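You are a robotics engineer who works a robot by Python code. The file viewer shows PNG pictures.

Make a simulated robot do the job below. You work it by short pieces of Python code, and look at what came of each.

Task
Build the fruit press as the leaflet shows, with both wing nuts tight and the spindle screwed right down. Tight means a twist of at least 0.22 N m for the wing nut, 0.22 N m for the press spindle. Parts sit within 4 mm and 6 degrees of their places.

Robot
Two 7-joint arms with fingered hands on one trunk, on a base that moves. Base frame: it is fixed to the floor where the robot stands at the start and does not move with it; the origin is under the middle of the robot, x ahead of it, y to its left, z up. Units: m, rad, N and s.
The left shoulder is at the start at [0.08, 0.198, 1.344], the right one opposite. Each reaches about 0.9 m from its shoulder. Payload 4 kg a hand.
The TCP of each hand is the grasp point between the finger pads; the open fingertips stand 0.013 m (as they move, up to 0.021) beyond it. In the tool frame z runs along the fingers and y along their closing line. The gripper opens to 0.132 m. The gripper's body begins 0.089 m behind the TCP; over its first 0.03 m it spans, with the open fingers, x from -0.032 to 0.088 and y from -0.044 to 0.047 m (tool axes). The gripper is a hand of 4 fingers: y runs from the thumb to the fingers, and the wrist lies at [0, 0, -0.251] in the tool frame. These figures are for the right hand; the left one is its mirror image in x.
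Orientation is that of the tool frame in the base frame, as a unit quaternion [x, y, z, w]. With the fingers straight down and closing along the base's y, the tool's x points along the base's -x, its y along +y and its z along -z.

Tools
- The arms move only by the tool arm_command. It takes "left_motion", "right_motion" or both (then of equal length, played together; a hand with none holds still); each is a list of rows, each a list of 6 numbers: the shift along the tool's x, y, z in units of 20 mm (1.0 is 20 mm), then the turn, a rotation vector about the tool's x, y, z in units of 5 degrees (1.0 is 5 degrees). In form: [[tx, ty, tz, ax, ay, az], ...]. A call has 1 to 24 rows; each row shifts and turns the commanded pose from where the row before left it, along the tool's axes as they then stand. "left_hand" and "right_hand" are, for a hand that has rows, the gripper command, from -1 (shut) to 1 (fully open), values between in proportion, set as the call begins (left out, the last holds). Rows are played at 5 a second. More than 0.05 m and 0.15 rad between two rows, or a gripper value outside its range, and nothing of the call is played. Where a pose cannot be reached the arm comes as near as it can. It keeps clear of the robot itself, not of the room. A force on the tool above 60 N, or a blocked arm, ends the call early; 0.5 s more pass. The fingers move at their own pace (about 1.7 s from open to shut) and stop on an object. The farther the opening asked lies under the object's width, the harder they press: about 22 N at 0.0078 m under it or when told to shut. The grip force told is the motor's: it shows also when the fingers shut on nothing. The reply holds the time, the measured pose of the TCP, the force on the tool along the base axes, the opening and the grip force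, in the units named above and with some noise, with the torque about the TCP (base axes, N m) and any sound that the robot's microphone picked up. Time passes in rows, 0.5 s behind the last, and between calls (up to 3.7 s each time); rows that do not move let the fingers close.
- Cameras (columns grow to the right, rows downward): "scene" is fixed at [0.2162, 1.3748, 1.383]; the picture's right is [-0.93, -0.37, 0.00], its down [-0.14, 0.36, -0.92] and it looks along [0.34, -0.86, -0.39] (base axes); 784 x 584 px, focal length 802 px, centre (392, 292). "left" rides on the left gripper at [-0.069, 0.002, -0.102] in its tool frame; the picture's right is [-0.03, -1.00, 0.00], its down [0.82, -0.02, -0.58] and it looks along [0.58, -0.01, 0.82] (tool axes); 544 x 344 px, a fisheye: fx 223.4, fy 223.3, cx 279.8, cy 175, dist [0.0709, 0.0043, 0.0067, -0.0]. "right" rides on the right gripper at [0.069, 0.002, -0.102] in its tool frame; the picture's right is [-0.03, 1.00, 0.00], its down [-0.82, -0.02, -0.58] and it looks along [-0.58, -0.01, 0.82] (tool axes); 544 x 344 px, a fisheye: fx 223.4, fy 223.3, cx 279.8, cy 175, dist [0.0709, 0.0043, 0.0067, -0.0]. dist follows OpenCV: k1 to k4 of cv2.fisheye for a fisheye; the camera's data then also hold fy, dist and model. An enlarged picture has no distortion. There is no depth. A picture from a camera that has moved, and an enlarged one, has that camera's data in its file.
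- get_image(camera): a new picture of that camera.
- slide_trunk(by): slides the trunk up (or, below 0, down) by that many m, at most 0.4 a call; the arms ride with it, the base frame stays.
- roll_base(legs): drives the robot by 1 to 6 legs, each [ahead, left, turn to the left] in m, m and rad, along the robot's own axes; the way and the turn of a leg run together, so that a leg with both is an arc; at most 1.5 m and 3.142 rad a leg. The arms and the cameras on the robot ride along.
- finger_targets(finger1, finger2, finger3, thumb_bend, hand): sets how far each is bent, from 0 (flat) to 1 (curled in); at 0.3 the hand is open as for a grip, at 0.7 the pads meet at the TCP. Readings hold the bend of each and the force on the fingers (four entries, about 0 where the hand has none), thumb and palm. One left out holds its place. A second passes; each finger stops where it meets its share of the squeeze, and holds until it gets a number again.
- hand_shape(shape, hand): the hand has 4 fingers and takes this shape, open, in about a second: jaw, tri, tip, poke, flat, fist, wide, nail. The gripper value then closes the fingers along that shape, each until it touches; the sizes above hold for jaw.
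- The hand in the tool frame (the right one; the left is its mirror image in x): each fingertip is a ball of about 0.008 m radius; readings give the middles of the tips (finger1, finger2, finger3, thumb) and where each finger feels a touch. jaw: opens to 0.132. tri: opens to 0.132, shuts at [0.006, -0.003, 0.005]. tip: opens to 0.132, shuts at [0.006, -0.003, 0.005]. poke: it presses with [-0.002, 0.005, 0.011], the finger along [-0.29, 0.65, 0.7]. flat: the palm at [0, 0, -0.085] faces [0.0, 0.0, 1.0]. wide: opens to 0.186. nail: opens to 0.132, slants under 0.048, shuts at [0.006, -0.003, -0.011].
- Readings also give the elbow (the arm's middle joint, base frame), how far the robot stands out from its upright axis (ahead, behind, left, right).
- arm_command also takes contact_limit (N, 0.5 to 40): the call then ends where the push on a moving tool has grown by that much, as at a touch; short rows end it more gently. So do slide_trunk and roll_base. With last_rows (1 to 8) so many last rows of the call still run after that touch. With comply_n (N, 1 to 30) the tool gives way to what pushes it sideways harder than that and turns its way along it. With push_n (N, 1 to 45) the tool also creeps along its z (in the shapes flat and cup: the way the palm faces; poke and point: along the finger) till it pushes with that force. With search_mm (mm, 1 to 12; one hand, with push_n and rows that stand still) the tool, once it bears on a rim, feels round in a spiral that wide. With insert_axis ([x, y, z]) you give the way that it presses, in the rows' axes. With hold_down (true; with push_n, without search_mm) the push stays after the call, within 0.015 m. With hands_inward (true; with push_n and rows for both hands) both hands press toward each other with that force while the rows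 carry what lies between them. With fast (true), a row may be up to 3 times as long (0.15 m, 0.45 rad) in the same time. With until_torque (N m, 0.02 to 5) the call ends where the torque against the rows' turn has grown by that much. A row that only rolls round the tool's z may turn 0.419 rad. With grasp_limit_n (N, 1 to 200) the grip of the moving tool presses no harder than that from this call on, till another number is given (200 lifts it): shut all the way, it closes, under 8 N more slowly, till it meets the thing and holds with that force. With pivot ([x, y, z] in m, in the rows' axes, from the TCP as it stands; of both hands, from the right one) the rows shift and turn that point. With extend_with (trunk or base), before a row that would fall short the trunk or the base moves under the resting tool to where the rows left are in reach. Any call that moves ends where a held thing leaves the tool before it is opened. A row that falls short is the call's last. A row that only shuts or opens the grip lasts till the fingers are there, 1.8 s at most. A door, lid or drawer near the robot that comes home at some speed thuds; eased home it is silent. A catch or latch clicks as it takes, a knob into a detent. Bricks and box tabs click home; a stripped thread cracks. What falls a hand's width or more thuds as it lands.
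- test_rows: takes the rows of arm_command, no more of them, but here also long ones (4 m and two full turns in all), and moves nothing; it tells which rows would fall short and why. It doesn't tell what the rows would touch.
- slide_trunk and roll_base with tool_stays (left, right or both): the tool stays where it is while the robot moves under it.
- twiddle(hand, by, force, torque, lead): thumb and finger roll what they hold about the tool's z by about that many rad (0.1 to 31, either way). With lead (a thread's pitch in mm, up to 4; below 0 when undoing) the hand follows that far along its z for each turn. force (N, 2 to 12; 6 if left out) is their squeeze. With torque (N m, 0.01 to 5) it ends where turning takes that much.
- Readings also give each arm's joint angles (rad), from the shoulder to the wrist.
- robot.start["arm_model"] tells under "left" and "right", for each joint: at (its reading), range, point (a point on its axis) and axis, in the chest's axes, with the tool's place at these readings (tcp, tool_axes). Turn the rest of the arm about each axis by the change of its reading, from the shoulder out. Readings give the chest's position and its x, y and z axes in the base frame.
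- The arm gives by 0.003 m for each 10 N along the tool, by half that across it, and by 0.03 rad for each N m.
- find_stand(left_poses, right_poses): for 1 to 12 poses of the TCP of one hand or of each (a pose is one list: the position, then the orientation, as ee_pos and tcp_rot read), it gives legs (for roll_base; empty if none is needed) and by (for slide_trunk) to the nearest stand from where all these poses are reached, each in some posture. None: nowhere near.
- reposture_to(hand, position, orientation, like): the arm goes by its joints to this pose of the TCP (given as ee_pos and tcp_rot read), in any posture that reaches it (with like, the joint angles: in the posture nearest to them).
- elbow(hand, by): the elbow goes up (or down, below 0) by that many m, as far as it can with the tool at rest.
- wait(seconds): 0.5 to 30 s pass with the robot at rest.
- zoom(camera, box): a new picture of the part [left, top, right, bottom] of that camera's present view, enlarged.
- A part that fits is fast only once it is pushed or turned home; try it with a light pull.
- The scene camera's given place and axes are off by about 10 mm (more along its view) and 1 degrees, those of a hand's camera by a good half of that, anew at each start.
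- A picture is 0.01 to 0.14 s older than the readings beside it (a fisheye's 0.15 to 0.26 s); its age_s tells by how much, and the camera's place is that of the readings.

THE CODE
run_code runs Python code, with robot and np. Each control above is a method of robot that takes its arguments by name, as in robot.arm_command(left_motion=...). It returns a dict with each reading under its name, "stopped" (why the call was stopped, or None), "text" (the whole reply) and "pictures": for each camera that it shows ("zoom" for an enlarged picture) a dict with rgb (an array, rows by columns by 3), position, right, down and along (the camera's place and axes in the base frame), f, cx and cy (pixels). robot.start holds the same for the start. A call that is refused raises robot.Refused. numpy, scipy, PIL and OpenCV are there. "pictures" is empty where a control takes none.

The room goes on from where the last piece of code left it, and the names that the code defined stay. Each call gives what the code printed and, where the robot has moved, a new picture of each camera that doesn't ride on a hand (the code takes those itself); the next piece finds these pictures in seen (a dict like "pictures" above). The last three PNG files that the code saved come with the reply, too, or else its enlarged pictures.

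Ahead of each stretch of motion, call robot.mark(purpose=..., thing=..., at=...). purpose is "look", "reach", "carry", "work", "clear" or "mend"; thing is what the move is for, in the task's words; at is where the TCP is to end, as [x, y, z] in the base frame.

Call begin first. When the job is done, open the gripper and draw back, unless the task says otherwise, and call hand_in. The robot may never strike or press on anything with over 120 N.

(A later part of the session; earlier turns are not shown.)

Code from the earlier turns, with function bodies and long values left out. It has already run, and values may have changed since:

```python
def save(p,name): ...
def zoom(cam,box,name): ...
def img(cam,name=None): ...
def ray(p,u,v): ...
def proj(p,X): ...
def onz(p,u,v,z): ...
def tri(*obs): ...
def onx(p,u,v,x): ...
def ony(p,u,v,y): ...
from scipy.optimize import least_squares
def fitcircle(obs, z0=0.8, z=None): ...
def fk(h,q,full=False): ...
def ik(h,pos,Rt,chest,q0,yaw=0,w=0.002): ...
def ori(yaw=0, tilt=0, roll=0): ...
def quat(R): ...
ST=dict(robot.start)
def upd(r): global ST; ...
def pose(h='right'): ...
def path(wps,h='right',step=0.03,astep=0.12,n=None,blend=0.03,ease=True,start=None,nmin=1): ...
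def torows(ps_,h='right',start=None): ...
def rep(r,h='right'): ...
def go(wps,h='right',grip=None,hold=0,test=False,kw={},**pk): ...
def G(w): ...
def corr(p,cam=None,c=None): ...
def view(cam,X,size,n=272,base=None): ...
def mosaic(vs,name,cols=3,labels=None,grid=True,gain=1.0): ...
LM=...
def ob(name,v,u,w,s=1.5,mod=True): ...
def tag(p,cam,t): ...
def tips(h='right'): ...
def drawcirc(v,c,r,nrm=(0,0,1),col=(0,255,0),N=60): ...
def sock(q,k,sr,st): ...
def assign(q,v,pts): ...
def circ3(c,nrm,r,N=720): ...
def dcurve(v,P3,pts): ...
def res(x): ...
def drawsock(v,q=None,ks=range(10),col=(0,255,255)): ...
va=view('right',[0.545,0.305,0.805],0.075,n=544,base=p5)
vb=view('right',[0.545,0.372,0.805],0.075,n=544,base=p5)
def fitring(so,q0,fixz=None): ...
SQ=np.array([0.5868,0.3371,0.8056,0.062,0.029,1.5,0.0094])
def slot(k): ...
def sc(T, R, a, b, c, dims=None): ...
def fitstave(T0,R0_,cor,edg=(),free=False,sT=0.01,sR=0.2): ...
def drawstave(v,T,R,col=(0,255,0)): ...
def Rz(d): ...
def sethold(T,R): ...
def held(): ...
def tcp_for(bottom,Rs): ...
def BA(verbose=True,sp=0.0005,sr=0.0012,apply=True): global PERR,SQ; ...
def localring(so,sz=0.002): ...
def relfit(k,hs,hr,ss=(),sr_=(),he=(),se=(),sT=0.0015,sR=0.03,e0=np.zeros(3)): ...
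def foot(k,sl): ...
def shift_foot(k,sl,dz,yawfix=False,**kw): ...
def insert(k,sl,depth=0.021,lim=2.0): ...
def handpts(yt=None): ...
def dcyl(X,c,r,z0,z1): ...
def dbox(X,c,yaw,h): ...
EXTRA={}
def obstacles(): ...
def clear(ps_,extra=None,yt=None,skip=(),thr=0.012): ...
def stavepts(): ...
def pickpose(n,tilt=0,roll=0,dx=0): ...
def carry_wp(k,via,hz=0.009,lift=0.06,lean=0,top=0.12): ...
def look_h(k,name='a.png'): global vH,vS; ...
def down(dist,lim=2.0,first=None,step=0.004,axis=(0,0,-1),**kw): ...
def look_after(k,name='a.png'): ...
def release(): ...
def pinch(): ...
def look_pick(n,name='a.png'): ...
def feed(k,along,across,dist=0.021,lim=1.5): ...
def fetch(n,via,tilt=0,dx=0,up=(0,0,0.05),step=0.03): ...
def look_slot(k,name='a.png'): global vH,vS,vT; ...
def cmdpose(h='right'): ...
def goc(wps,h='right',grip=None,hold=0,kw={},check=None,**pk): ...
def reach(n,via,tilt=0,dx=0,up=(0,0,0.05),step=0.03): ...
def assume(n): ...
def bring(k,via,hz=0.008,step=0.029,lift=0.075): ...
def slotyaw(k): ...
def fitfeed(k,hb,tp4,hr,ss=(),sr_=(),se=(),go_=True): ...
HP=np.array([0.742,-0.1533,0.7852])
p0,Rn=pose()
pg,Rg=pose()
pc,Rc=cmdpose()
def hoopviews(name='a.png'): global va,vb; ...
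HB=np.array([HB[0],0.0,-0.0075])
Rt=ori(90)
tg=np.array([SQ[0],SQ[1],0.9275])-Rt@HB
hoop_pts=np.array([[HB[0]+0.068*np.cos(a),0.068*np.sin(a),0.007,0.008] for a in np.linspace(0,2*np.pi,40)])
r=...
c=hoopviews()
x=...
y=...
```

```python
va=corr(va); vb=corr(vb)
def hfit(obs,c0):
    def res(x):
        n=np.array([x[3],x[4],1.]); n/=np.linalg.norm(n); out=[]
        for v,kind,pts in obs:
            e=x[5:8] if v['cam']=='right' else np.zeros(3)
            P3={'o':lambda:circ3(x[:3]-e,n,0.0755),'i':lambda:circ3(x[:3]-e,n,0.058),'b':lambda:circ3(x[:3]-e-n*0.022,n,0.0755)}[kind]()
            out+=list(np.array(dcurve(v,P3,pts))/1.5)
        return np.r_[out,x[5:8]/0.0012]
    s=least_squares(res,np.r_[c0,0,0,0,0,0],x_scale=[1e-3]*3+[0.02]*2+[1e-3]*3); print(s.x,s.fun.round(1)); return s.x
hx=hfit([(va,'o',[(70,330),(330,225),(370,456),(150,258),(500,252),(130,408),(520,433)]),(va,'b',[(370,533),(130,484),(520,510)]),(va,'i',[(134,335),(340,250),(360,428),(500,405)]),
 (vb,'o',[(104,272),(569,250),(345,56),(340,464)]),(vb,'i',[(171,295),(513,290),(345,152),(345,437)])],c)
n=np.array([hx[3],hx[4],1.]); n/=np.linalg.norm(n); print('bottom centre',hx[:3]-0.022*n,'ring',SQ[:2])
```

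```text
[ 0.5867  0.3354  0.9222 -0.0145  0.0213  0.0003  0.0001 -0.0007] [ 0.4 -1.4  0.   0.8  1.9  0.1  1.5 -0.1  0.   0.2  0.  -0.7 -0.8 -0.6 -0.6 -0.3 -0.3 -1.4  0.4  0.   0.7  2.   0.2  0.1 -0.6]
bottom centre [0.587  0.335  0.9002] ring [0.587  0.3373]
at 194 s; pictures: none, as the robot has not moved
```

```python
p0,Rn=pose(); d=np.array([0.0,0.0022,0])
ps_=[(p0+d+[0,0,z],Rn) for z in (0.0,-0.002,-0.005,-0.009,-0.013,-0.017,-0.021,-0.025)]
r=upd(robot.arm_command(right_motion=torows(ps_),contact_limit=6)); rep(r); print(pose()[0]-p0,r['right_finger forces'],r.get('right_touch'))
def ringview(name='a.png'):
    global va,vb
    c=np.array([SQ[0],SQ[1],0.901]); ph=img('right'); ps=img('scene')
    va=view('scene',c-[0,0,0.01],0.19,n=700,base=ps); vb=view('right',c,0.24,n=700,base=ph)
    mosaic([drawcirc(drawcirc(drawcirc(x,c,0.0755),c,0.058),c-[0,0,0.022],0.0755) for x in(va,vb)],name,cols=2,gain=1.6,grid=False)
ringview()
```

```text
t=196.2 stop=stopped in row 8 (right hand): the force on the tool changed by as much as was asked; the commanded pose now lies on the row's line, as far along as the tool got pos=[0.5867 0.3387 0.9006] ypr=[90.08 -0.08  0.4 ] F=[0.3, 0.8, -1.1] T=[0.06, 0.14, 0.02] w=0.1451 ff=14.7 q=[-0.71  0.23  0.85  0.69  2.36  2.22 -0.08] chest=[0.1225, 0.2031, 1.3392]
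   >> right joints allow a turn about the tool's z of: [3.142, -3.142] | stopped in row 8 (right hand): the force on the tool changed by as much as was asked; the commanded pose now lies on the row's line, as far along as the tool got
[ 0.0006  0.0035 -0.0201] [15.9, 12.3, 14.9, 0.1, 14.3, 0.1] [[0.0167, 0.075, -0.0009], [-0.0168, 0.0757, -0.0007], [-0.0168, -0.0735, -0.006], [0.016, -0.0737, -0.0033]]
at 196 s; pictures: scene, a.png
```

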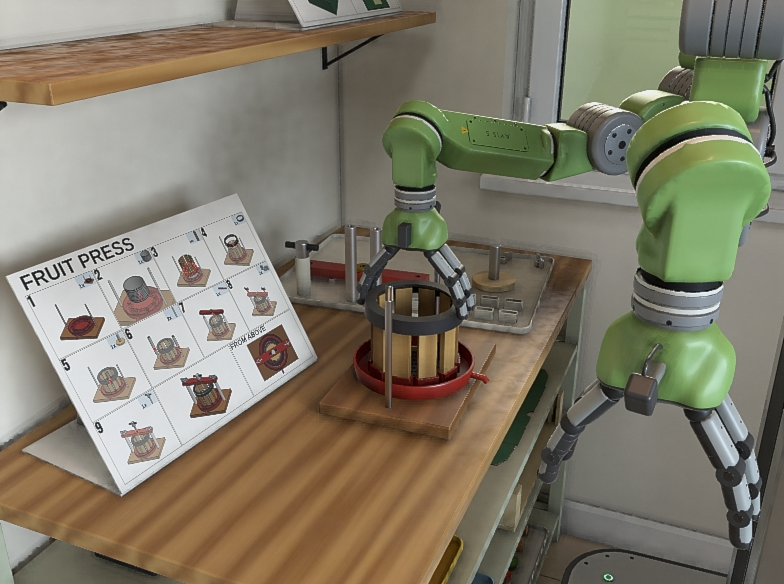

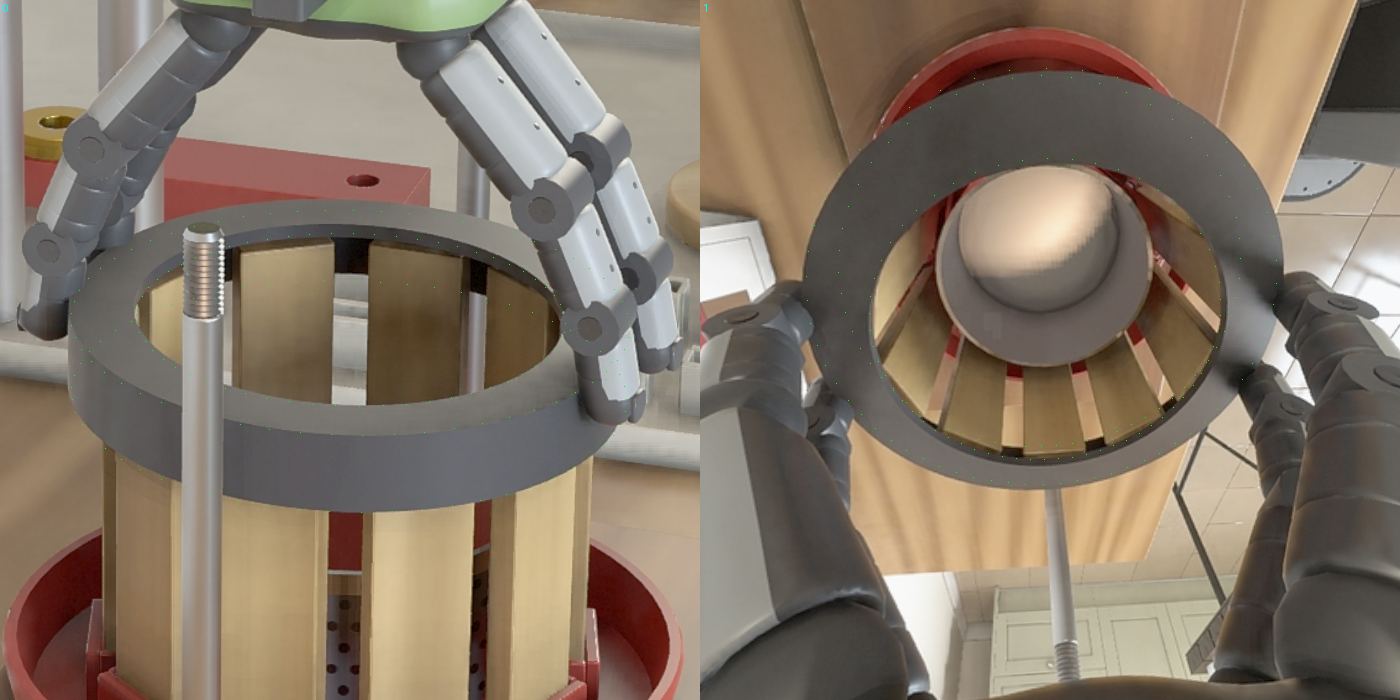

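```python
robot.mark(purpose='clear',thing='hoop',at=[0.587,0.338,0.95])
r=upd(robot.arm_command(right_motion=[[0]*6],right_hand=2*0.172/0.186-1)); rep(r); print(r['right_finger forces'])
ringview('b.png')
ph=img('right'); ps=img('scene')
vsv=view('right',[SQ[0],SQ[1],0.848],0.13,n=600,base=ph); vpl=view('scene',LM['stem']+[0,0,-0.045],0.12,n=600,base=ps)
st_=LM['stem']
mosaic([drawcirc(vsv,[SQ[0],SQ[1],0.848],0.0495),drawcirc(drawcirc(drawcirc(vpl,st_,0.01),[st_[0],st_[1],0.7755],0.043),[st_[0],st_[1],0.7635],0.043)],'a.png',cols=2,gain=1.3,grid=False)
```

```text
t=197.5 stop=None pos=[0.5866 0.3375 0.8995] ypr=[90.08  0.08  0.08] F=[0.6, -0.6, 0.4] T=[0.01, 0.0, 0.01] w=0.17 ff=0.0 q=[-0.71  0.23  0.85  0.69  2.36  2.21 -0.07] chest=[0.1222, 0.2029, 1.3393]
   >> right joints allow a turn about the tool's z of: [3.142, -3.142]
[0.0, 0.0, 0.0, 0.1, 0.0, 0.0]
at 198 s; pictures: scene, b.png, a.png
```

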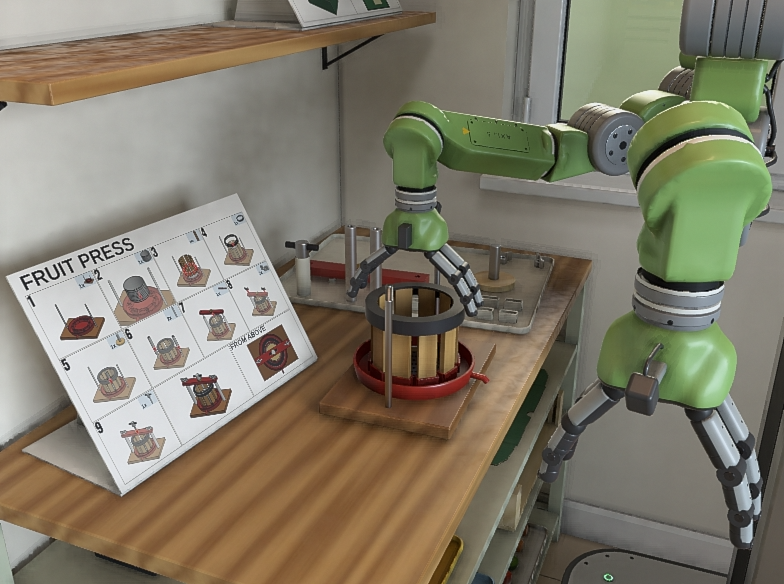

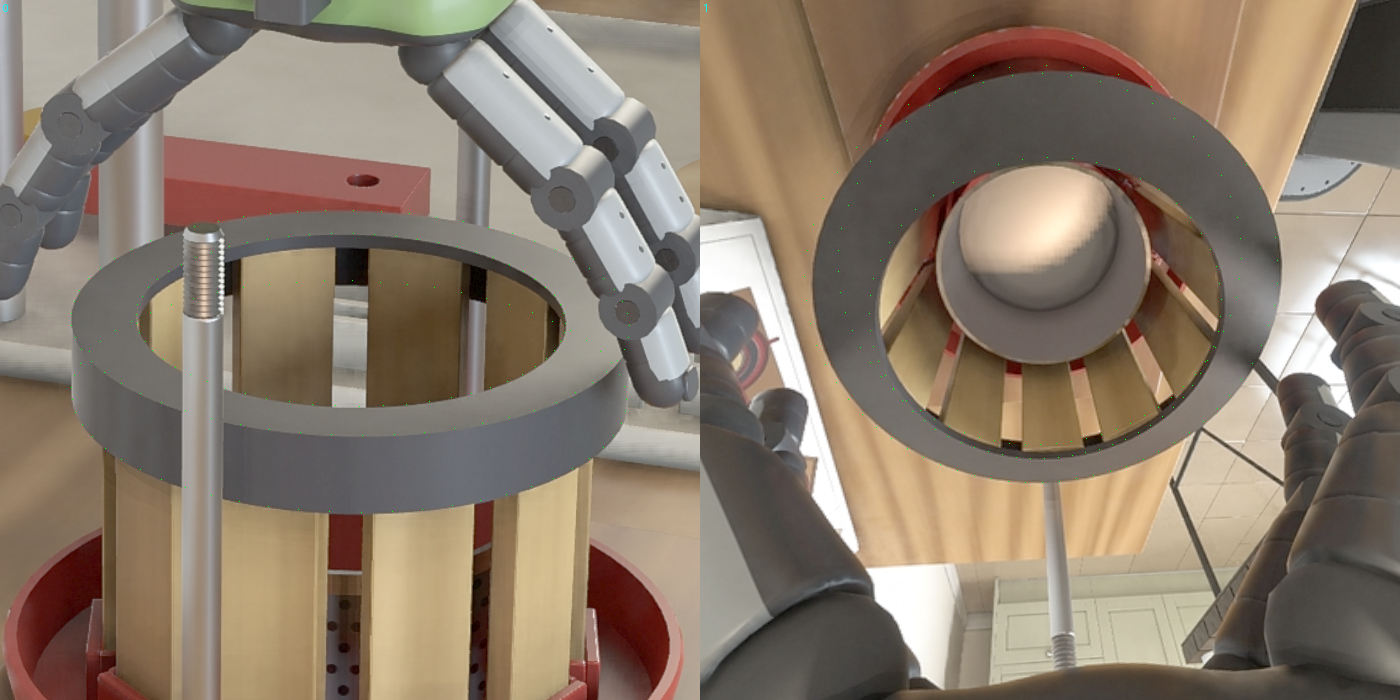

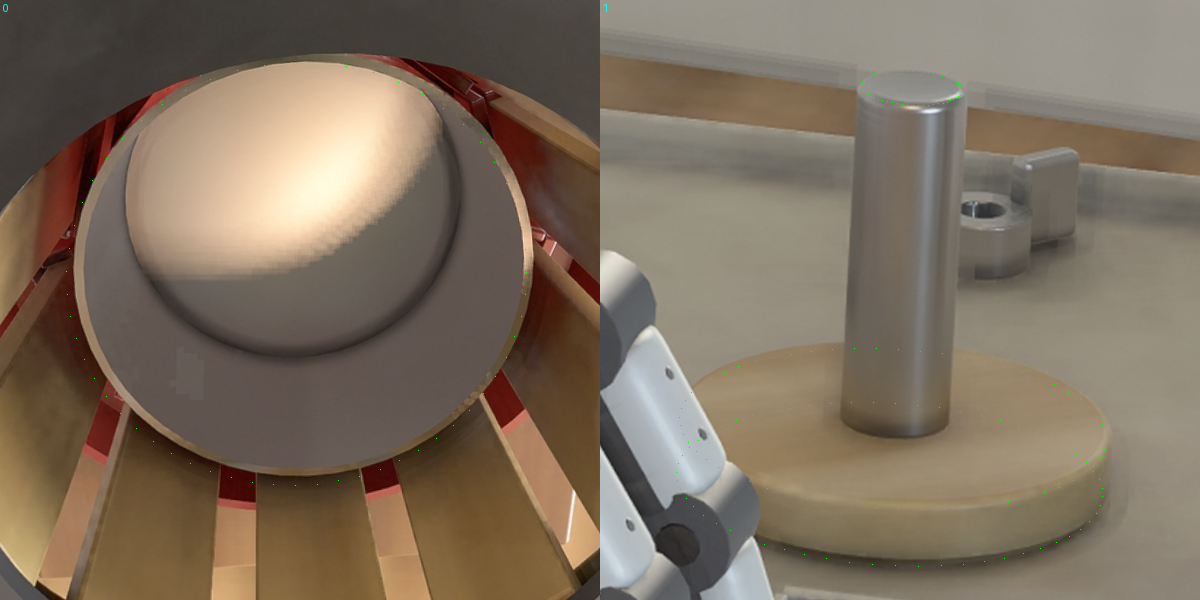

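```python
def handpts(yt=None):
    yt=yt or [abs(t[1]) for t in ST['right_fingertips']]; P=[]
    for (x,s),y in zip(((0.018,1),(-0.018,1),(-0.018,-1),(0.018,-1)),yt):
        yk=np.interp(y,[0.006,0.01,0.029,0.074,0.1],[0.040,0.0426,0.052,0.066,0.072]); yd=np.interp(y,[0.006,0.01,0.029,0.074,0.1],[0.025,0.0287,0.043,0.074,0.092])
        zd=np.interp(y,[0.006,0.029,0.074],[-0.009,-0.013,-0.018])
        J=np.array([[x,s*0.034,-0.085,0.011],[x,s*yk,-0.042,0.0105],[x,s*yd,zd,0.0095],[x,s*y,0.004,0.008]])
        for i in range(3): P+=[J[i]+(J[i+1]-J[i])*t for t in np.linspace(0,1,7)]
    P+=[[x,y,z,0.012] for x in np.linspace(-0.024,0.024,4) for y in np.linspace(-0.035,0.035,5) for z in(-0.097,-0.13)]
    P+=[[0.072,0,-0.108,0.019],[0.05,0,-0.115,0.008],[-0.042,0,-0.118,0.014]]
    return np.array(P)
def dring(X,c,r0,r1,z0,z1):
    a=np.abs(np.hypot(X[:,0]-c[0],X[:,1]-c[1])-(r0+r1)/2)-(r1-r0)/2; b=np.maximum(X[:,2]-z1,z0-X[:,2])
    return np.where((a<0)&(b<0),np.maximum(a,b),np.hypot(np.maximum(a,0),np.maximum(b,0)))
PLACED=[]; EXTRA['basket']=lambda X:dring(X,SQ,0.0577,0.0755,0.879,0.901); EXTRA['staves']=lambda X:dring(X,SQ,0.0577,0.068,0.79,0.897); EXTRA['sieve']=lambda X:dring(X,SQ,0.0475,0.0495,0.788,0.848)
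PN=np.array([0.018,0,0.004])
for tl in (6,10,14,18,22):
    Rt0=ori(0,tl); out=[]
    for yt in ([0.017,0.007,0.007,0.017],[0.023,0.007,0.007,0.023]):
        P=handpts(yt); m=1
        for dz in (0,0.01,0.02,0.03):
            p_=np.array([SQ[0],SQ[1],0.8745-0.012+dz])-Rt0@PN; X=p_+P[:,:3]@Rt0.T
            m=min(m,min((f(X)-P[:,3]).min() for n,f in obstacles().items()))
        out.append(round(m*1000,1))
    print(tl,out)
```

```text
6 [np.float64(-0.5), np.float64(-0.5)]
10 [np.float64(1.5), np.float64(-0.3)]
14 [np.float64(1.5), np.float64(-0.9)]
18 [np.float64(0.3), np.float64(-2.0)]
22 [np.float64(-1.0), np.float64(-3.4)]
at 198 s; pictures: none, as the robot has not moved
```

```python
Rt=ori(0,12); STEM=np.array([0.5734,-0.095,0.8485]); tg=STEM+[0,0,-0.010]-Rt@PN
robot.mark(purpose='reach',thing='press plate',at=tg.round(3).tolist())
pc,Rc=cmdpose()
r=goc([(pc+[0,0,0.06],None),([0.585,0.26,1.01],ori(75,2)),([0.585,0.12,1.0],ori(42,6)),(tg+[0,0,0.06],Rt)],step=0.032,astep=0.14,hold=1,check=dict(min=3))
ph=img('right','b.png'); ps=img('scene')
v1=view('right',STEM,0.05,n=400,base=ph); v2=view('scene',STEM,0.05,n=400,base=ps)
NUT=['nut1','nut2']; vn=[view('right',LM[k],0.07,n=400,base=ph) for k in NUT]
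mosaic([drawcirc(v,STEM,0.01) for v in (v1,v2)]+vn,'a.png',cols=4,gain=1.2)
```

```text
18 rows; close to: {'basket': (9.2, 'row', 1, 'hand')}
t=201.7 stop=None pos=[ 0.589  -0.095   0.9072] ypr=[ -0.14 -11.82   0.24] F=[-0.6, 0.1, 0.6] T=[0.02, -0.01, 0.01] w=0.1699 ff=0.0 q=[ 0.29 -0.4   0.96  1.41  2.41  2.22  0.51] chest=[0.1218, 0.201, 1.3427]
   >> right joints allow a turn about the tool's z of: [2.618, -3.665]
   target [ 0.5902 -0.095   0.9062]
at 202 s; pictures: scene, b.png, a.png
```

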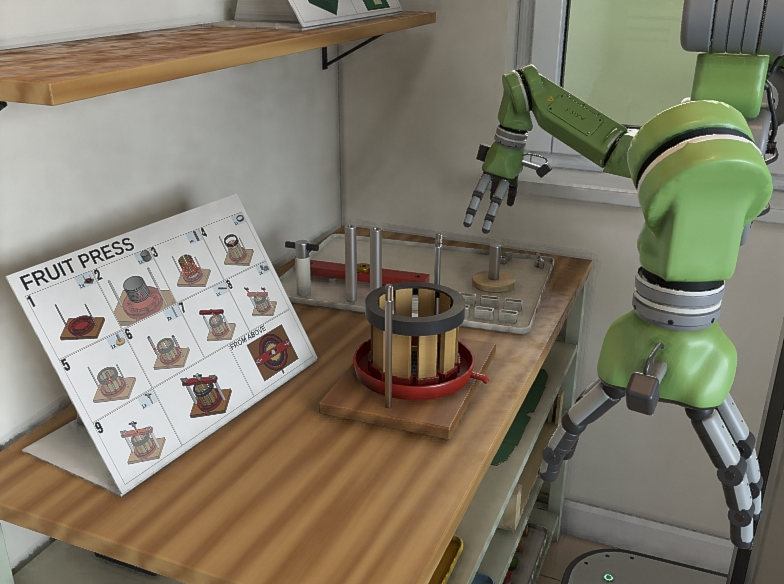

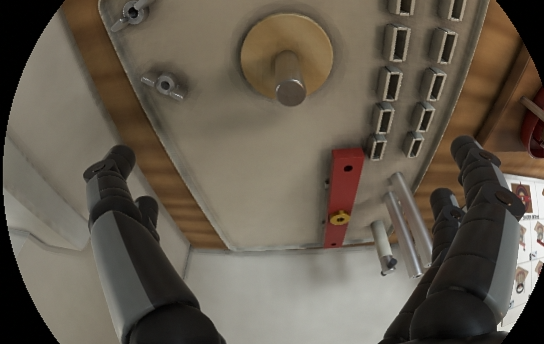

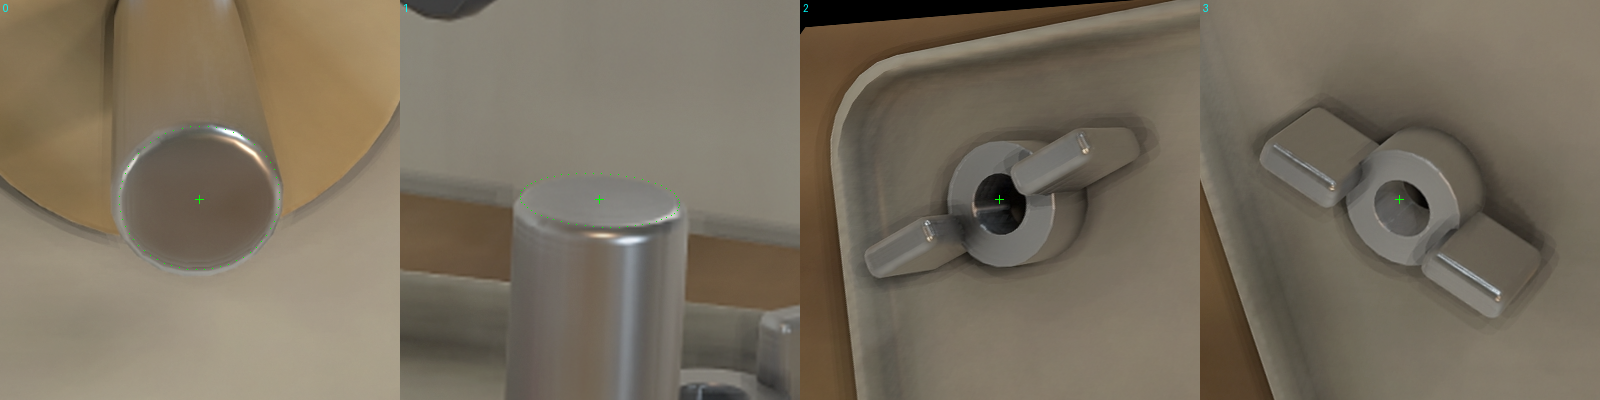

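```python
def GW(w): return float(np.clip(2*w/0.186-1,-1,1))
r=goc([(tg,Rt)],step=0.008,grip=GW(0.042)); print(r['right_fingertips'],tips())
ph=img('right'); ps=img('scene'); tp=tips()
v1=view('right',STEM-[0,0,0.01],0.08,n=544,base=ph); v2=view('scene',STEM-[0,0,0.005],0.08,n=544,base=ps)
mosaic([drawcirc(drawcirc(drawcirc(v,STEM,0.011),tp[0],0.008,v['along']),tp[3],0.008,v['along']) for v in (v1,v2)],'a.png',cols=2,gain=1.3)
```

```text
t=204.0 stop=None pos=[ 0.5895 -0.094   0.8467] ypr=[ -0.13 -11.82   0.13] F=[0.4, -0.1, 0.1] T=[0.01, -0.01, 0.02] w=0.0474 ff=0.1 q=[ 0.29 -0.36  0.8   1.4   2.54  2.    0.63] chest=[0.1217, 0.201, 1.3427]
   >> right joints allow a turn about the tool's z of: [2.443, -3.665]
   target [ 0.5902 -0.095   0.8462]
[[0.0182, 0.0295, 0.0056], [-0.018, 0.0303, 0.0061], [-0.0176, -0.0299, 0.0063], [0.0177, -0.0351, 0.0065]] [[ 0.5729 -0.0645  0.8376]
 [ 0.6084 -0.0637  0.8445]
 [ 0.608  -0.1239  0.8441]
 [ 0.5734 -0.129   0.8366]]
at 204 s; pictures: scene, a.png
```

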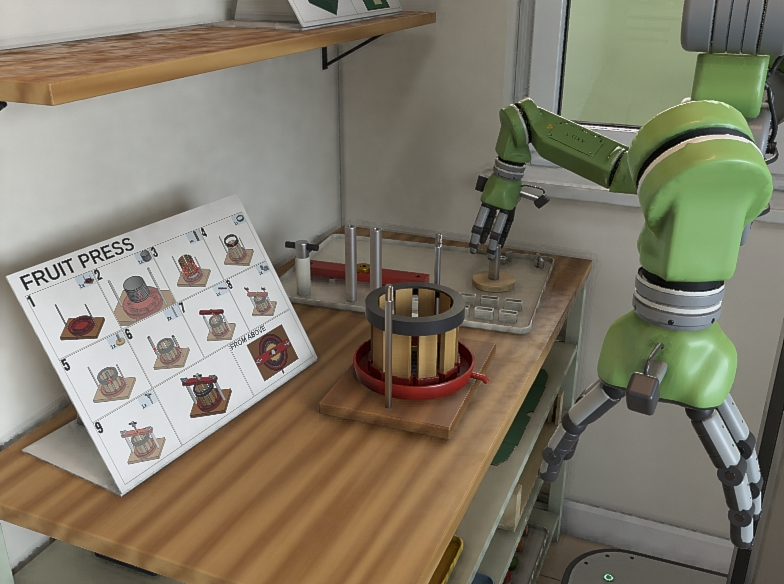

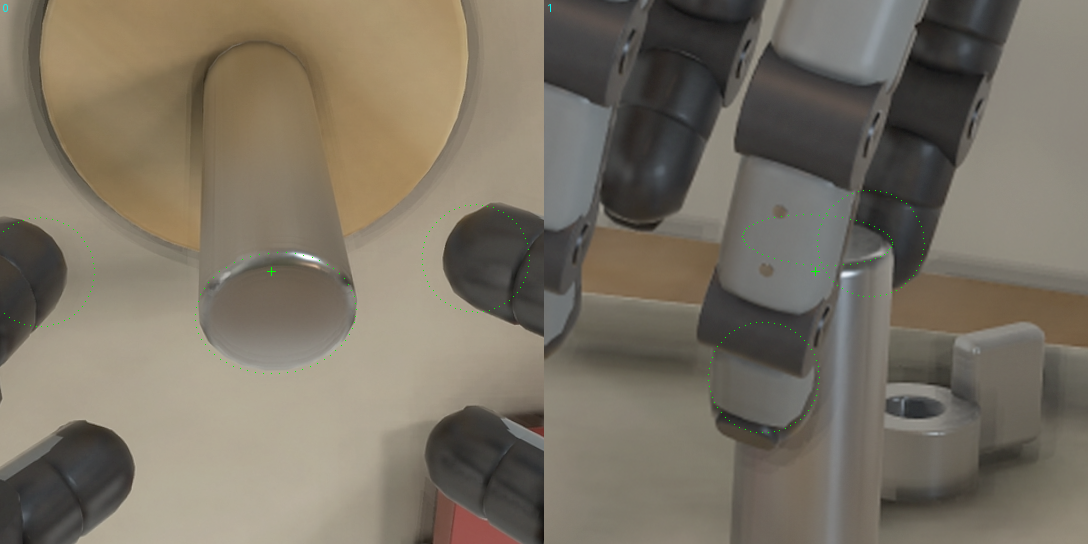

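```python
r=upd(robot.arm_command(right_motion=[[0]*6],right_hand=-1,grasp_limit_n=16)); rep(r); print(r['right_fingertips'],r['right_finger forces'],r.get('right_touch'))
ph=img('right'); ps=img('scene'); tp=tips()
v1=view('right',STEM-[0,0,0.01],0.08,n=544,base=ph); v2=view('scene',STEM-[0,0,0.02],0.12,n=544,base=ps)
mosaic([drawcirc(drawcirc(v,STEM,0.011),STEM-[0,0,0.073],0.043) for v in (v1,v2)],'a.png',cols=2,gain=1.3)
```

```text
t=205.7 stop=None pos=[ 0.5895 -0.094   0.8466] ypr=[ -0.14 -11.82   0.24] F=[-0.9, -1.5, 0.4] T=[0.0, 0.01, 0.05] w=0.0125 ff=16.2 q=[ 0.29 -0.36  0.8   1.4   2.54  2.    0.63] chest=[0.1218, 0.201, 1.3427]
   >> right joints allow a turn about the tool's z of: [2.443, -3.665]
[[0.0178, 0.0142, 0.0048], [-0.0178, 0.0059, 0.0045], [-0.0181, -0.0058, 0.0044], [0.0177, -0.0181, 0.0048]] [5.8, 0.0, 0.1, 0.0, 6.0, 0.0] [[0.0188, 0.0086, 0.0053], None, None, [0.0173, -0.0121, 0.0048]]
at 206 s; pictures: scene, a.png
```

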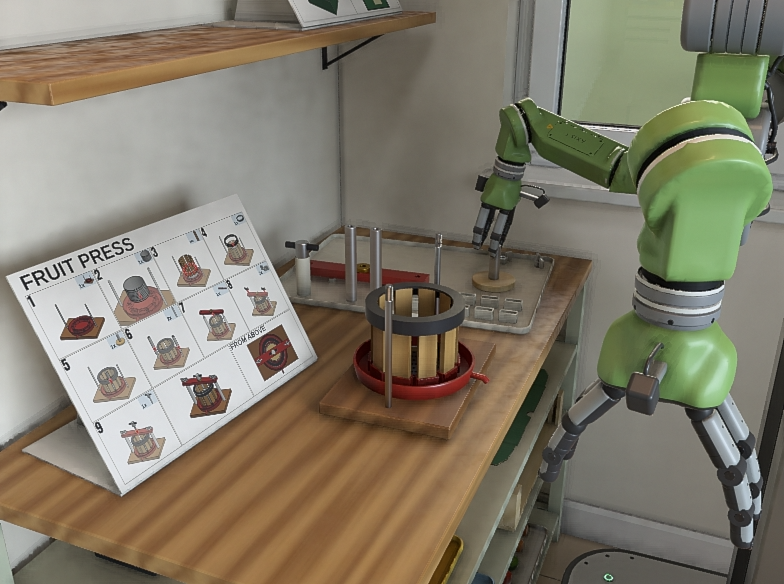

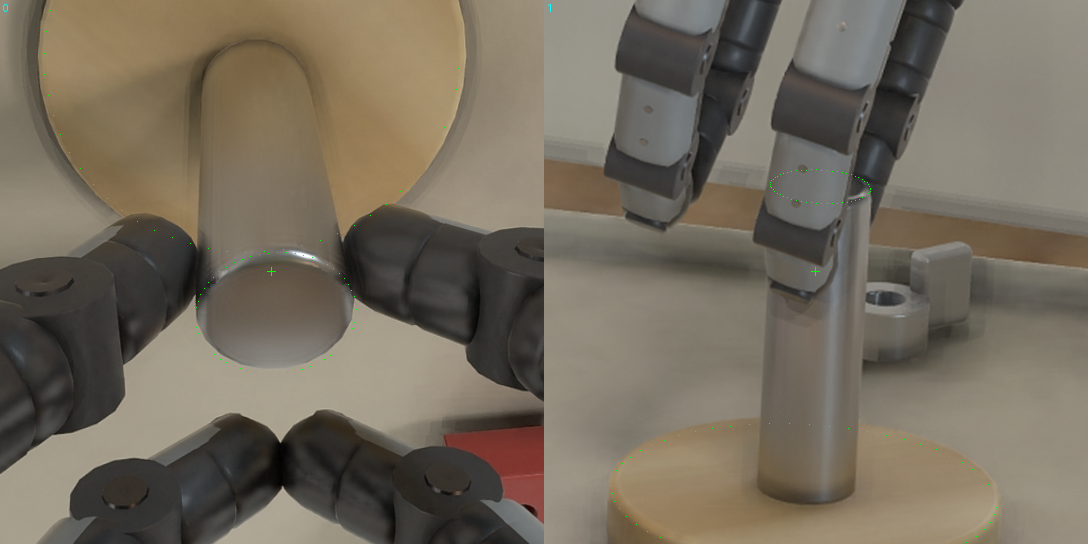

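```python
pg,Rg=pose(); PT=Rg.T@(STEM+[0,-0.0003,0]-pg); PA=Rg.T@np.array([0,0,1.])
robot.mark(purpose='carry',thing='press plate',at=[0.604,0.337,0.873])
pc,Rc=cmdpose()
r=goc([(pc+[0,0,0.04],None),(pc+[0.015,0.05,0.09],None)],step=0.016); print(r['right_fingertips'],r['right_finger forces'],r.get('right_touch'))
def plateviews(name='a.png'):
    global v1,v2
    pg,Rg=pose(); T=pg+Rg@PT; n=Rg@PA; ph=img('right'); ps=img('scene')
    v1=view('right',T-n*0.03,0.14,n=600,base=ph); v2=view('scene',T-n*0.04,0.13,n=600,base=ps)
    mosaic([drawcirc(drawcirc(drawcirc(v,T,0.011,n),T-n*0.073,0.043,n),T-n*0.085,0.043,n) for v in (v1,v2)],name,cols=2,gain=1.3,grid=False); return T,n
T,n=plateviews()
```

```text
t=208.2 stop=None pos=[ 0.6062 -0.0464  0.9381] ypr=[  0.12 -12.06  -0.01] F=[0.6, -0.6, -2.6] T=[0.0, -0.02, 0.02] w=0.0121 ff=15.3 q=[ 0.15 -0.38  1.02  1.42  2.3   2.34  0.57] chest=[0.122, 0.2009, 1.3427]
   >> right joints allow a turn about the tool's z of: [2.618, -3.665]
   target [ 0.6044 -0.0448  0.9365]
[[0.0178, 0.0142, 0.0048], [-0.0179, 0.0046, 0.0044], [-0.0182, -0.0046, 0.0037], [0.0181, -0.0167, 0.005]] [14.9, 0.0, 0.1, 0.1, 14.9, 0.0] [[0.0177, 0.0104, 0.0055], None, None, [0.0178, -0.0114, 0.005]]
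at 208 s; pictures: scene, a.png
```

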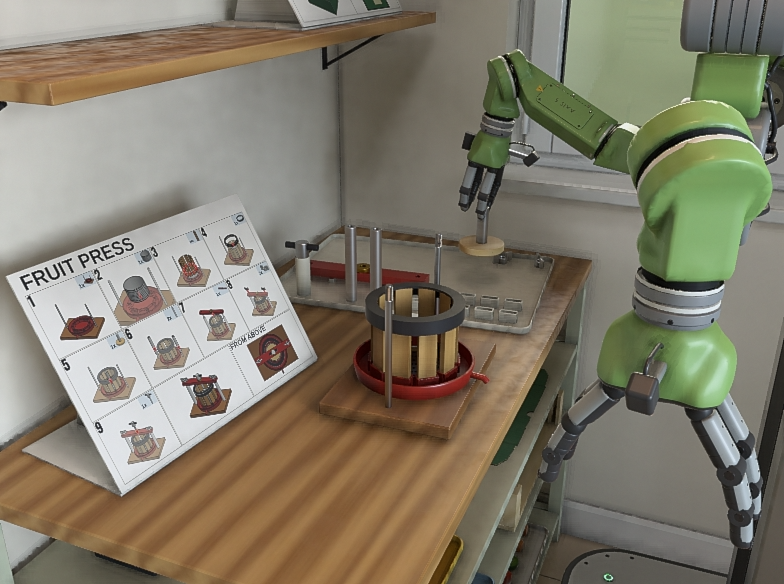

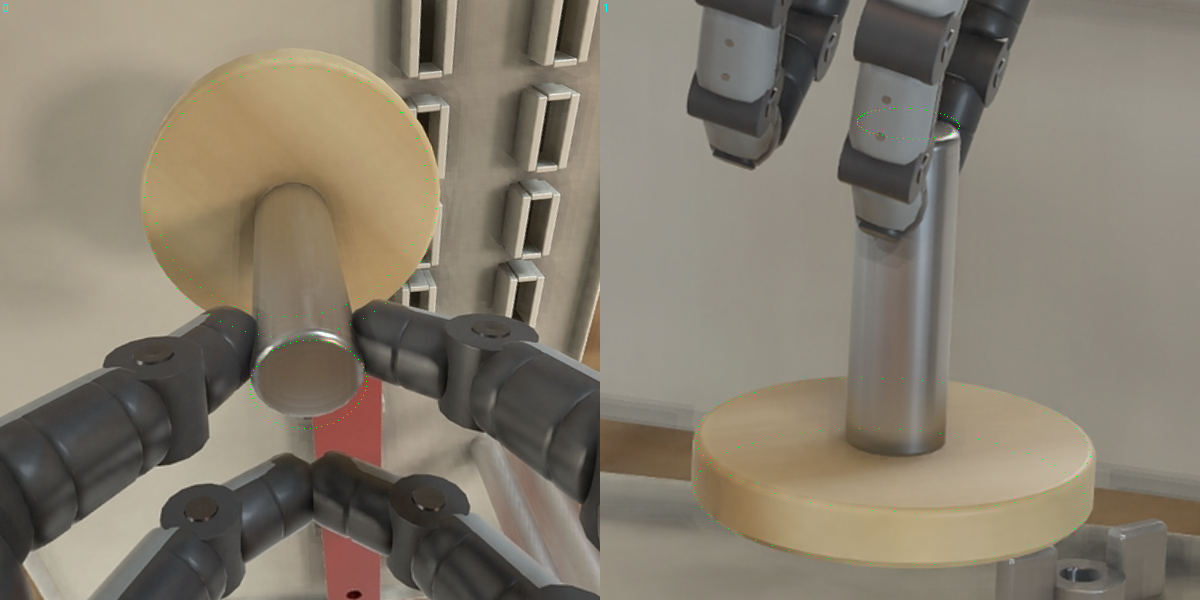

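```python
PT=PT+Rg.T@np.array([-0.001,0,-0.0012])
Rt=ori(0,12); tg=np.array([SQ[0],SQ[1],0.909+0.085])-Rt@PT
pl_pts=np.array([np.r_[PT-PA*0.079+0.037*(np.cos(a)*np.cross(PA,[0,1,0])+np.sin(a)*np.array([0,1,0])),0.006] for a in np.linspace(0,2*np.pi,30)])
r=goc([([0.68,0.17,1.01],Rt),([0.672,0.28,1.02],Rt),(tg+[0,0,0.02],Rt),(tg,Rt)],step=0.027,hold=2,check=dict(extra=pl_pts,min=8)); print(r['right_finger forces'])
T,n=plateviews()
c=np.array([SQ[0],SQ[1],0.901])
mosaic([drawcirc(drawcirc(drawcirc(drawcirc(drawcirc(v,T,0.011,n),T-n*0.073,0.043,n),T-n*0.085,0.043,n),c,0.058,col=(0,255,255)),c,0.0755,col=(0,255,255)) for v in (v1,v2)],'a.png',cols=2,gain=1.3,grid=False); print(T,T-n*0.085)
```

```text
19 rows; close to: {'stem': (7.4, 'row', 1, 'held')}
Traceback (most recent call last):
  File "code107", line 5, in <module>
    r=goc([([0.68,0.17,1.01],Rt),([0.672,0.28,1.02],Rt),(tg+[0,0,0.02],Rt),(tg,Rt)],step=0.027,hold=2,check=dict(extra=pl_pts,min=8)); print(r['right_finger forces'])
  File "code77", line 15, in goc
    thr=check.pop('min',2); c=clear(ps_,**check); assert not c or min(v[0] for v in c.values())>thr,c
                                                         ^^^^^^^^^^^^^^^^^^^^^^^^^^^^^^^^^^^^^^^^^^
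AssertionError: {'stem': (7.4, 'row', 1, 'held')}
at 208 s; pictures: scene
```

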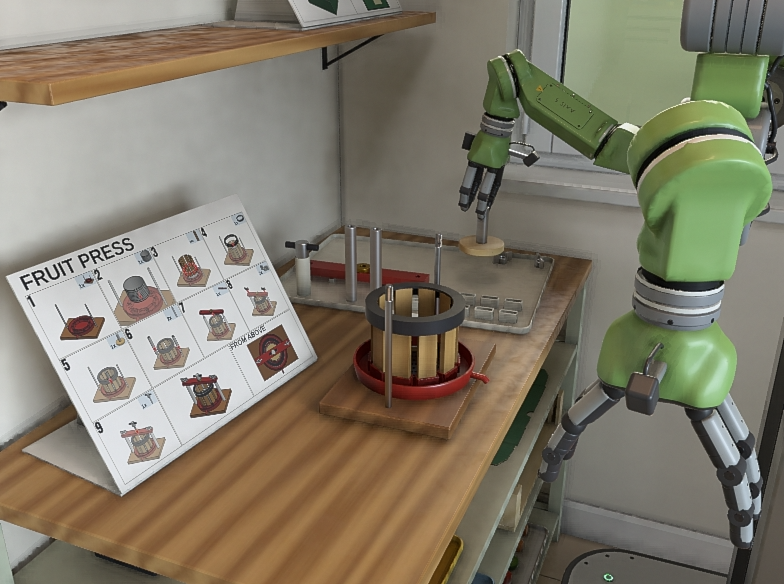

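```python
EXTRA['stem']=None
r=goc([([0.68,0.17,1.01],Rt),([0.672,0.28,1.02],Rt),(tg+[0,0,0.02],Rt),(tg,Rt)],step=0.027,hold=2,check=dict(extra=pl_pts,min=8)); print(r['right_finger forces'])
T,n=plateviews()
c=np.array([SQ[0],SQ[1],0.901])
mosaic([drawcirc(drawcirc(drawcirc(drawcirc(drawcirc(v,T,0.011,n),T-n*0.073,0.043,n),T-n*0.085,0.043,n),c,0.058,col=(0,255,255)),c,0.0755,col=(0,255,255)) for v in (v1,v2)],'a.png',cols=2,gain=1.3,grid=False); print(T,T-n*0.085)
```

```text
19 rows; close to: {}
t=212.4 stop=None pos=[0.6047 0.3389 0.9937] ypr=[  0.12 -12.06  -0.01] F=[-0.5, -0.7, -2.4] T=[0.01, -0.02, 0.01] w=0.0121 ff=15.8 q=[-0.76  0.23  0.78  1.07  2.    2.5   1.28] chest=[0.1226, 0.2032, 1.3424]
   >> right joints allow a turn about the tool's z of: [1.92, -4.712]
   target [0.6041 0.3387 0.9933]
[14.8, 0.1, 0.1, 0.0, 14.8, 0.0]
[0.5876 0.3375 0.9943] [0.588  0.3372 0.9093]
at 212 s; pictures: scene, a.png
```

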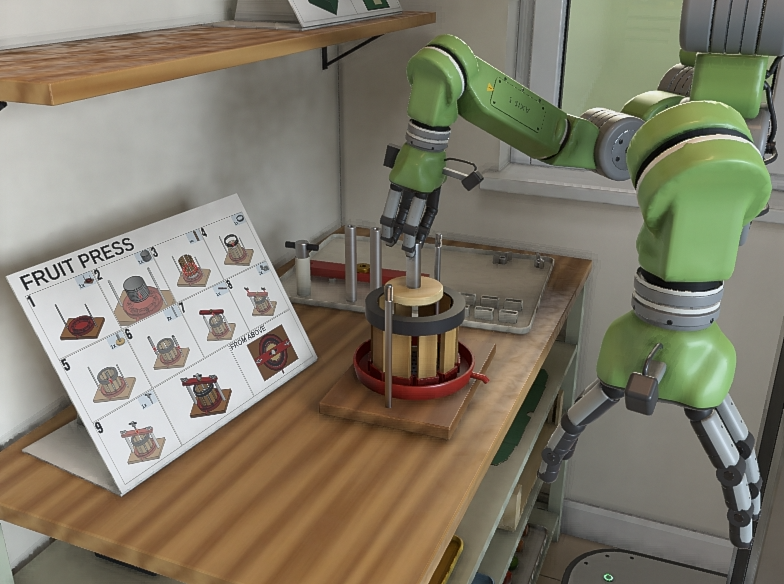

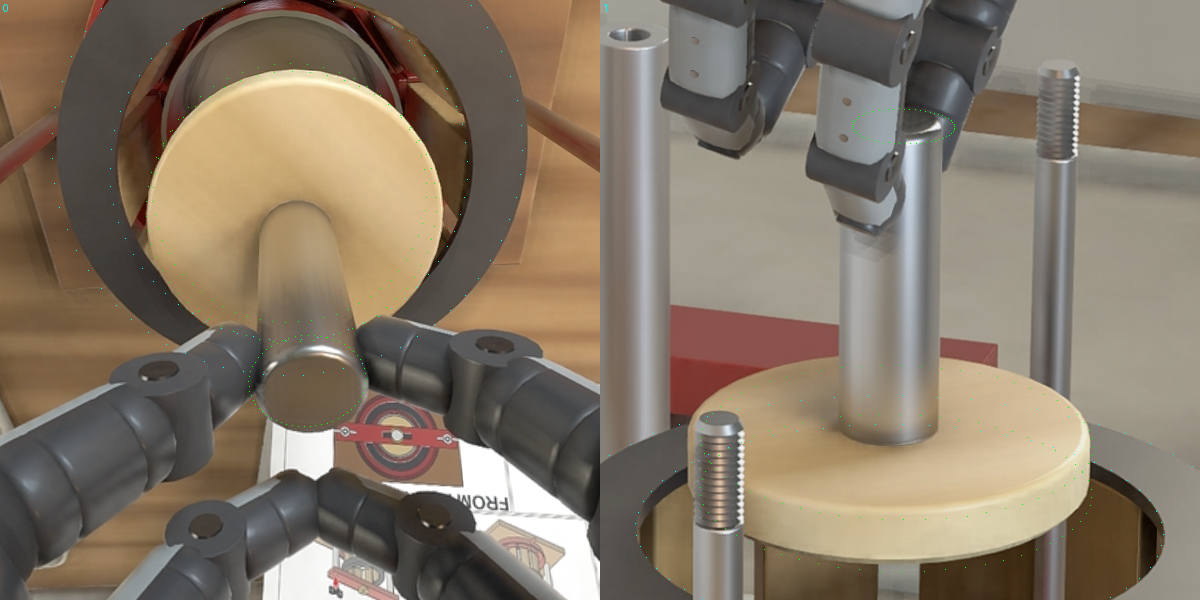

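```python
v1=corr(v1); v2=corr(v2)
def res(x):
    e=x[3:6]; c=x[:3]
    return np.r_[np.array(dcurve(v2,circ3(c+[0,0,0.0105],(0,0,1),0.043),[(88,432),(490,440),(300,357)]))/1.5,np.array(dcurve(v2,circ3(c+[0,0,0.0007],(0,0,1),0.0425),[(290,559),(180,543),(420,535)]))/1.5,
      np.array(dcurve(v1,circ3(c-e+[0,0,0.0105],(0,0,1),0.043),[(147,215),(443,210)]))/1.5,np.array(dcurve(v1,circ3(c-e+[0,0,0.001],(0,0,1),0.043),[(293,69)]))/1.5,
      np.array(dcurve(v1,circ3(np.array([SQ[0],SQ[1],0.901])-e,(0,0,1),0.0755),[(58,160),(527,150),(150,322),(470,281)]))/1.5,np.array(dcurve(v1,circ3(np.array([SQ[0],SQ[1],0.901])-e,(0,0,1),0.058),[(117,160),(471,150)]))/1.5,e/0.002]
s=least_squares(res,np.r_[T-n*0.085,0,0,0],x_scale=1e-3); print(s.x,s.fun.round(1),SQ[:2])
d=np.array([SQ[0]-s.x[0],SQ[1]-s.x[1],0]); hb=s.x[2]; print(d,hb)
assert np.linalg.norm(d)<0.005
p0,Rn=pose()
ps_=path([(p0+d+[0,0,-0.02],None),(p0+d+[0,0,-(hb-0.815)],None)],step=0.016)
r=upd(robot.arm_command(right_motion=torows(ps_))); rep(r)
ph=img('right','a.png'); ps=img('scene'); mosaic([view('scene',[SQ[0],SQ[1],0.905],0.17,n=700,base=ps)],'b.png',cols=1,gain=1.4,grid=False)
```

```text
[ 0.59    0.3369  0.9116  0.0015 -0.0016  0.0017] [-2.5 -3.7 -3.  -3.  -1.8  0.4 -3.  -2.3  1.5 -0.  -1.   1.2  2.8  1.3  0.   0.7 -0.8  0.8] [0.587  0.3373]
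[-0.0031  0.0004  0.    ] 0.9115714542807447
t=214.3 stop=None pos=[0.6021 0.3392 0.8951] ypr=[  0.23 -11.93  -0.02] F=[0.3, -0.9, -2.4] T=[-0.01, -0.01, 0.0] w=0.0121 ff=15.7 q=[-0.76  0.24  0.51  1.15  2.24  2.16  1.55] chest=[0.1225, 0.2032, 1.3424]
   >> right joints allow a turn about the tool's z of: [1.396, -4.712]
at 214 s; pictures: scene, a.png, b.png
```

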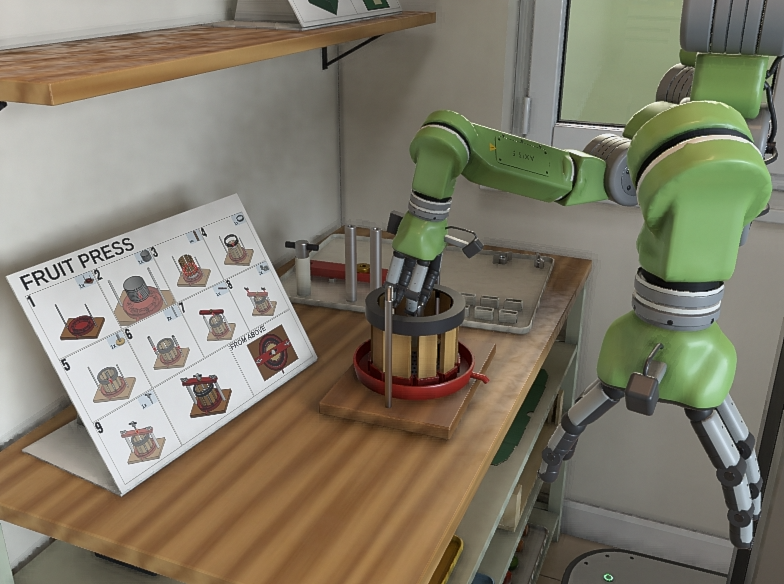

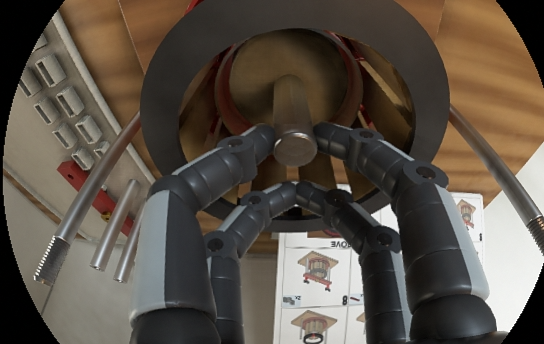

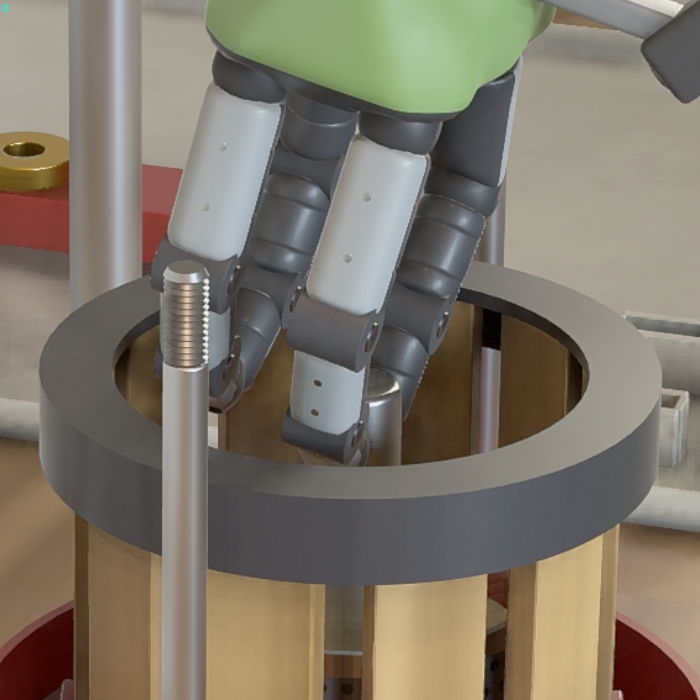

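```python
v=view('right',[SQ[0],SQ[1],0.835],0.13,n=700,base=ph)
mosaic([drawcirc(drawcirc(drawcirc(v,[SQ[0],SQ[1],0.825],0.0435),[SQ[0],SQ[1],0.848],0.0495,col=(0,255,255)),[SQ[0],SQ[1],0.898],0.011)],'a.png',cols=1,gain=1.9,grid=False)
```

```text
at 214 s; pictures: a.png
```

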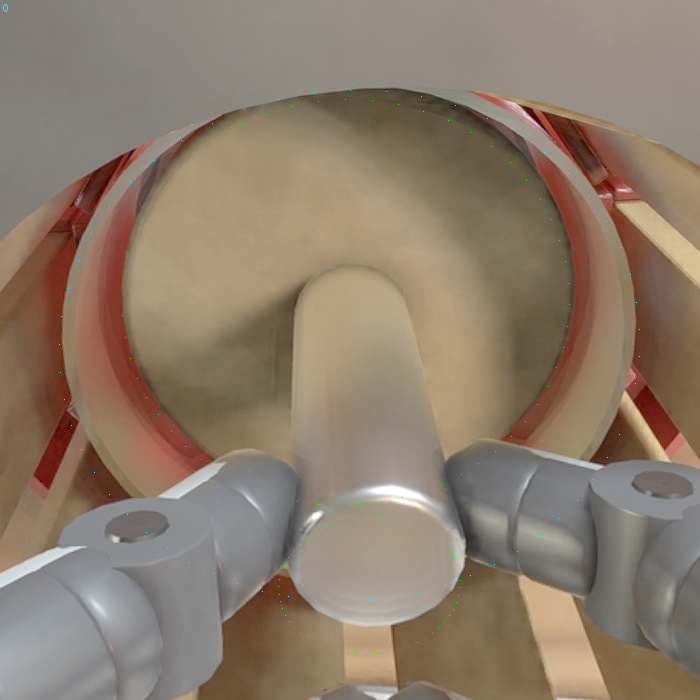

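```python
r=down(0.028,lim=3.0,step=0.004)
r=upd(robot.wait(seconds=0.5)); print(r['right_mean force'],r['right_finger forces'],r.get('right_touch'))
ph=img('right'); ps=img('scene')
v=view('right',[SQ[0],SQ[1],0.86],0.13,n=600,base=ph); v2=view('scene',[SQ[0],SQ[1],0.905],0.17,n=600,base=ps)
mosaic([drawcirc(drawcirc(drawcirc(v,[SQ[0],SQ[1],0.8015],0.0435),[SQ[0],SQ[1],0.848],0.0495,col=(0,255,255)),[SQ[0],SQ[1],0.8745],0.011),drawcirc(drawcirc(v2,c,0.058),c,0.0755)],'a.png',cols=2,gain=1.7,grid=False)
```

```text
t=216.3 stop=stopped in row 7 (right hand): the force on the tool changed by as much as was asked; the commanded pose now lies on the row's line, as far along as the tool got pos=[0.6019 0.3403 0.8756] ypr=[  0.12 -11.93  -0.01] F=[-0.8, -0.3, -1.4] T=[0.02, -0.02, 0.01] w=0.0121 ff=16.3 q=[-0.76  0.25  0.46  1.14  2.29  2.08  1.61] chest=[0.1227, 0.2034, 1.3424]
   >> right joints allow a turn about the tool's z of: [1.396, -4.712] | stopped in row 7 (right hand): the force on the tool changed by as much as was asked; the commanded pose now lies on the row's line, as far along as the tool got
went [-0.0002  0.0011 -0.0195] [15.5, 0.0, 0.1, 0.0, 15.7, 0.1]
[0.59, -0.51, -0.86] [15.2, 0.1, 0.0, 0.1, 15.9, 0.0] [[0.0179, 0.0101, 0.0053], None, None, [0.018, -0.0114, 0.0049]]
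at 217 s; pictures: scene, a.png
```

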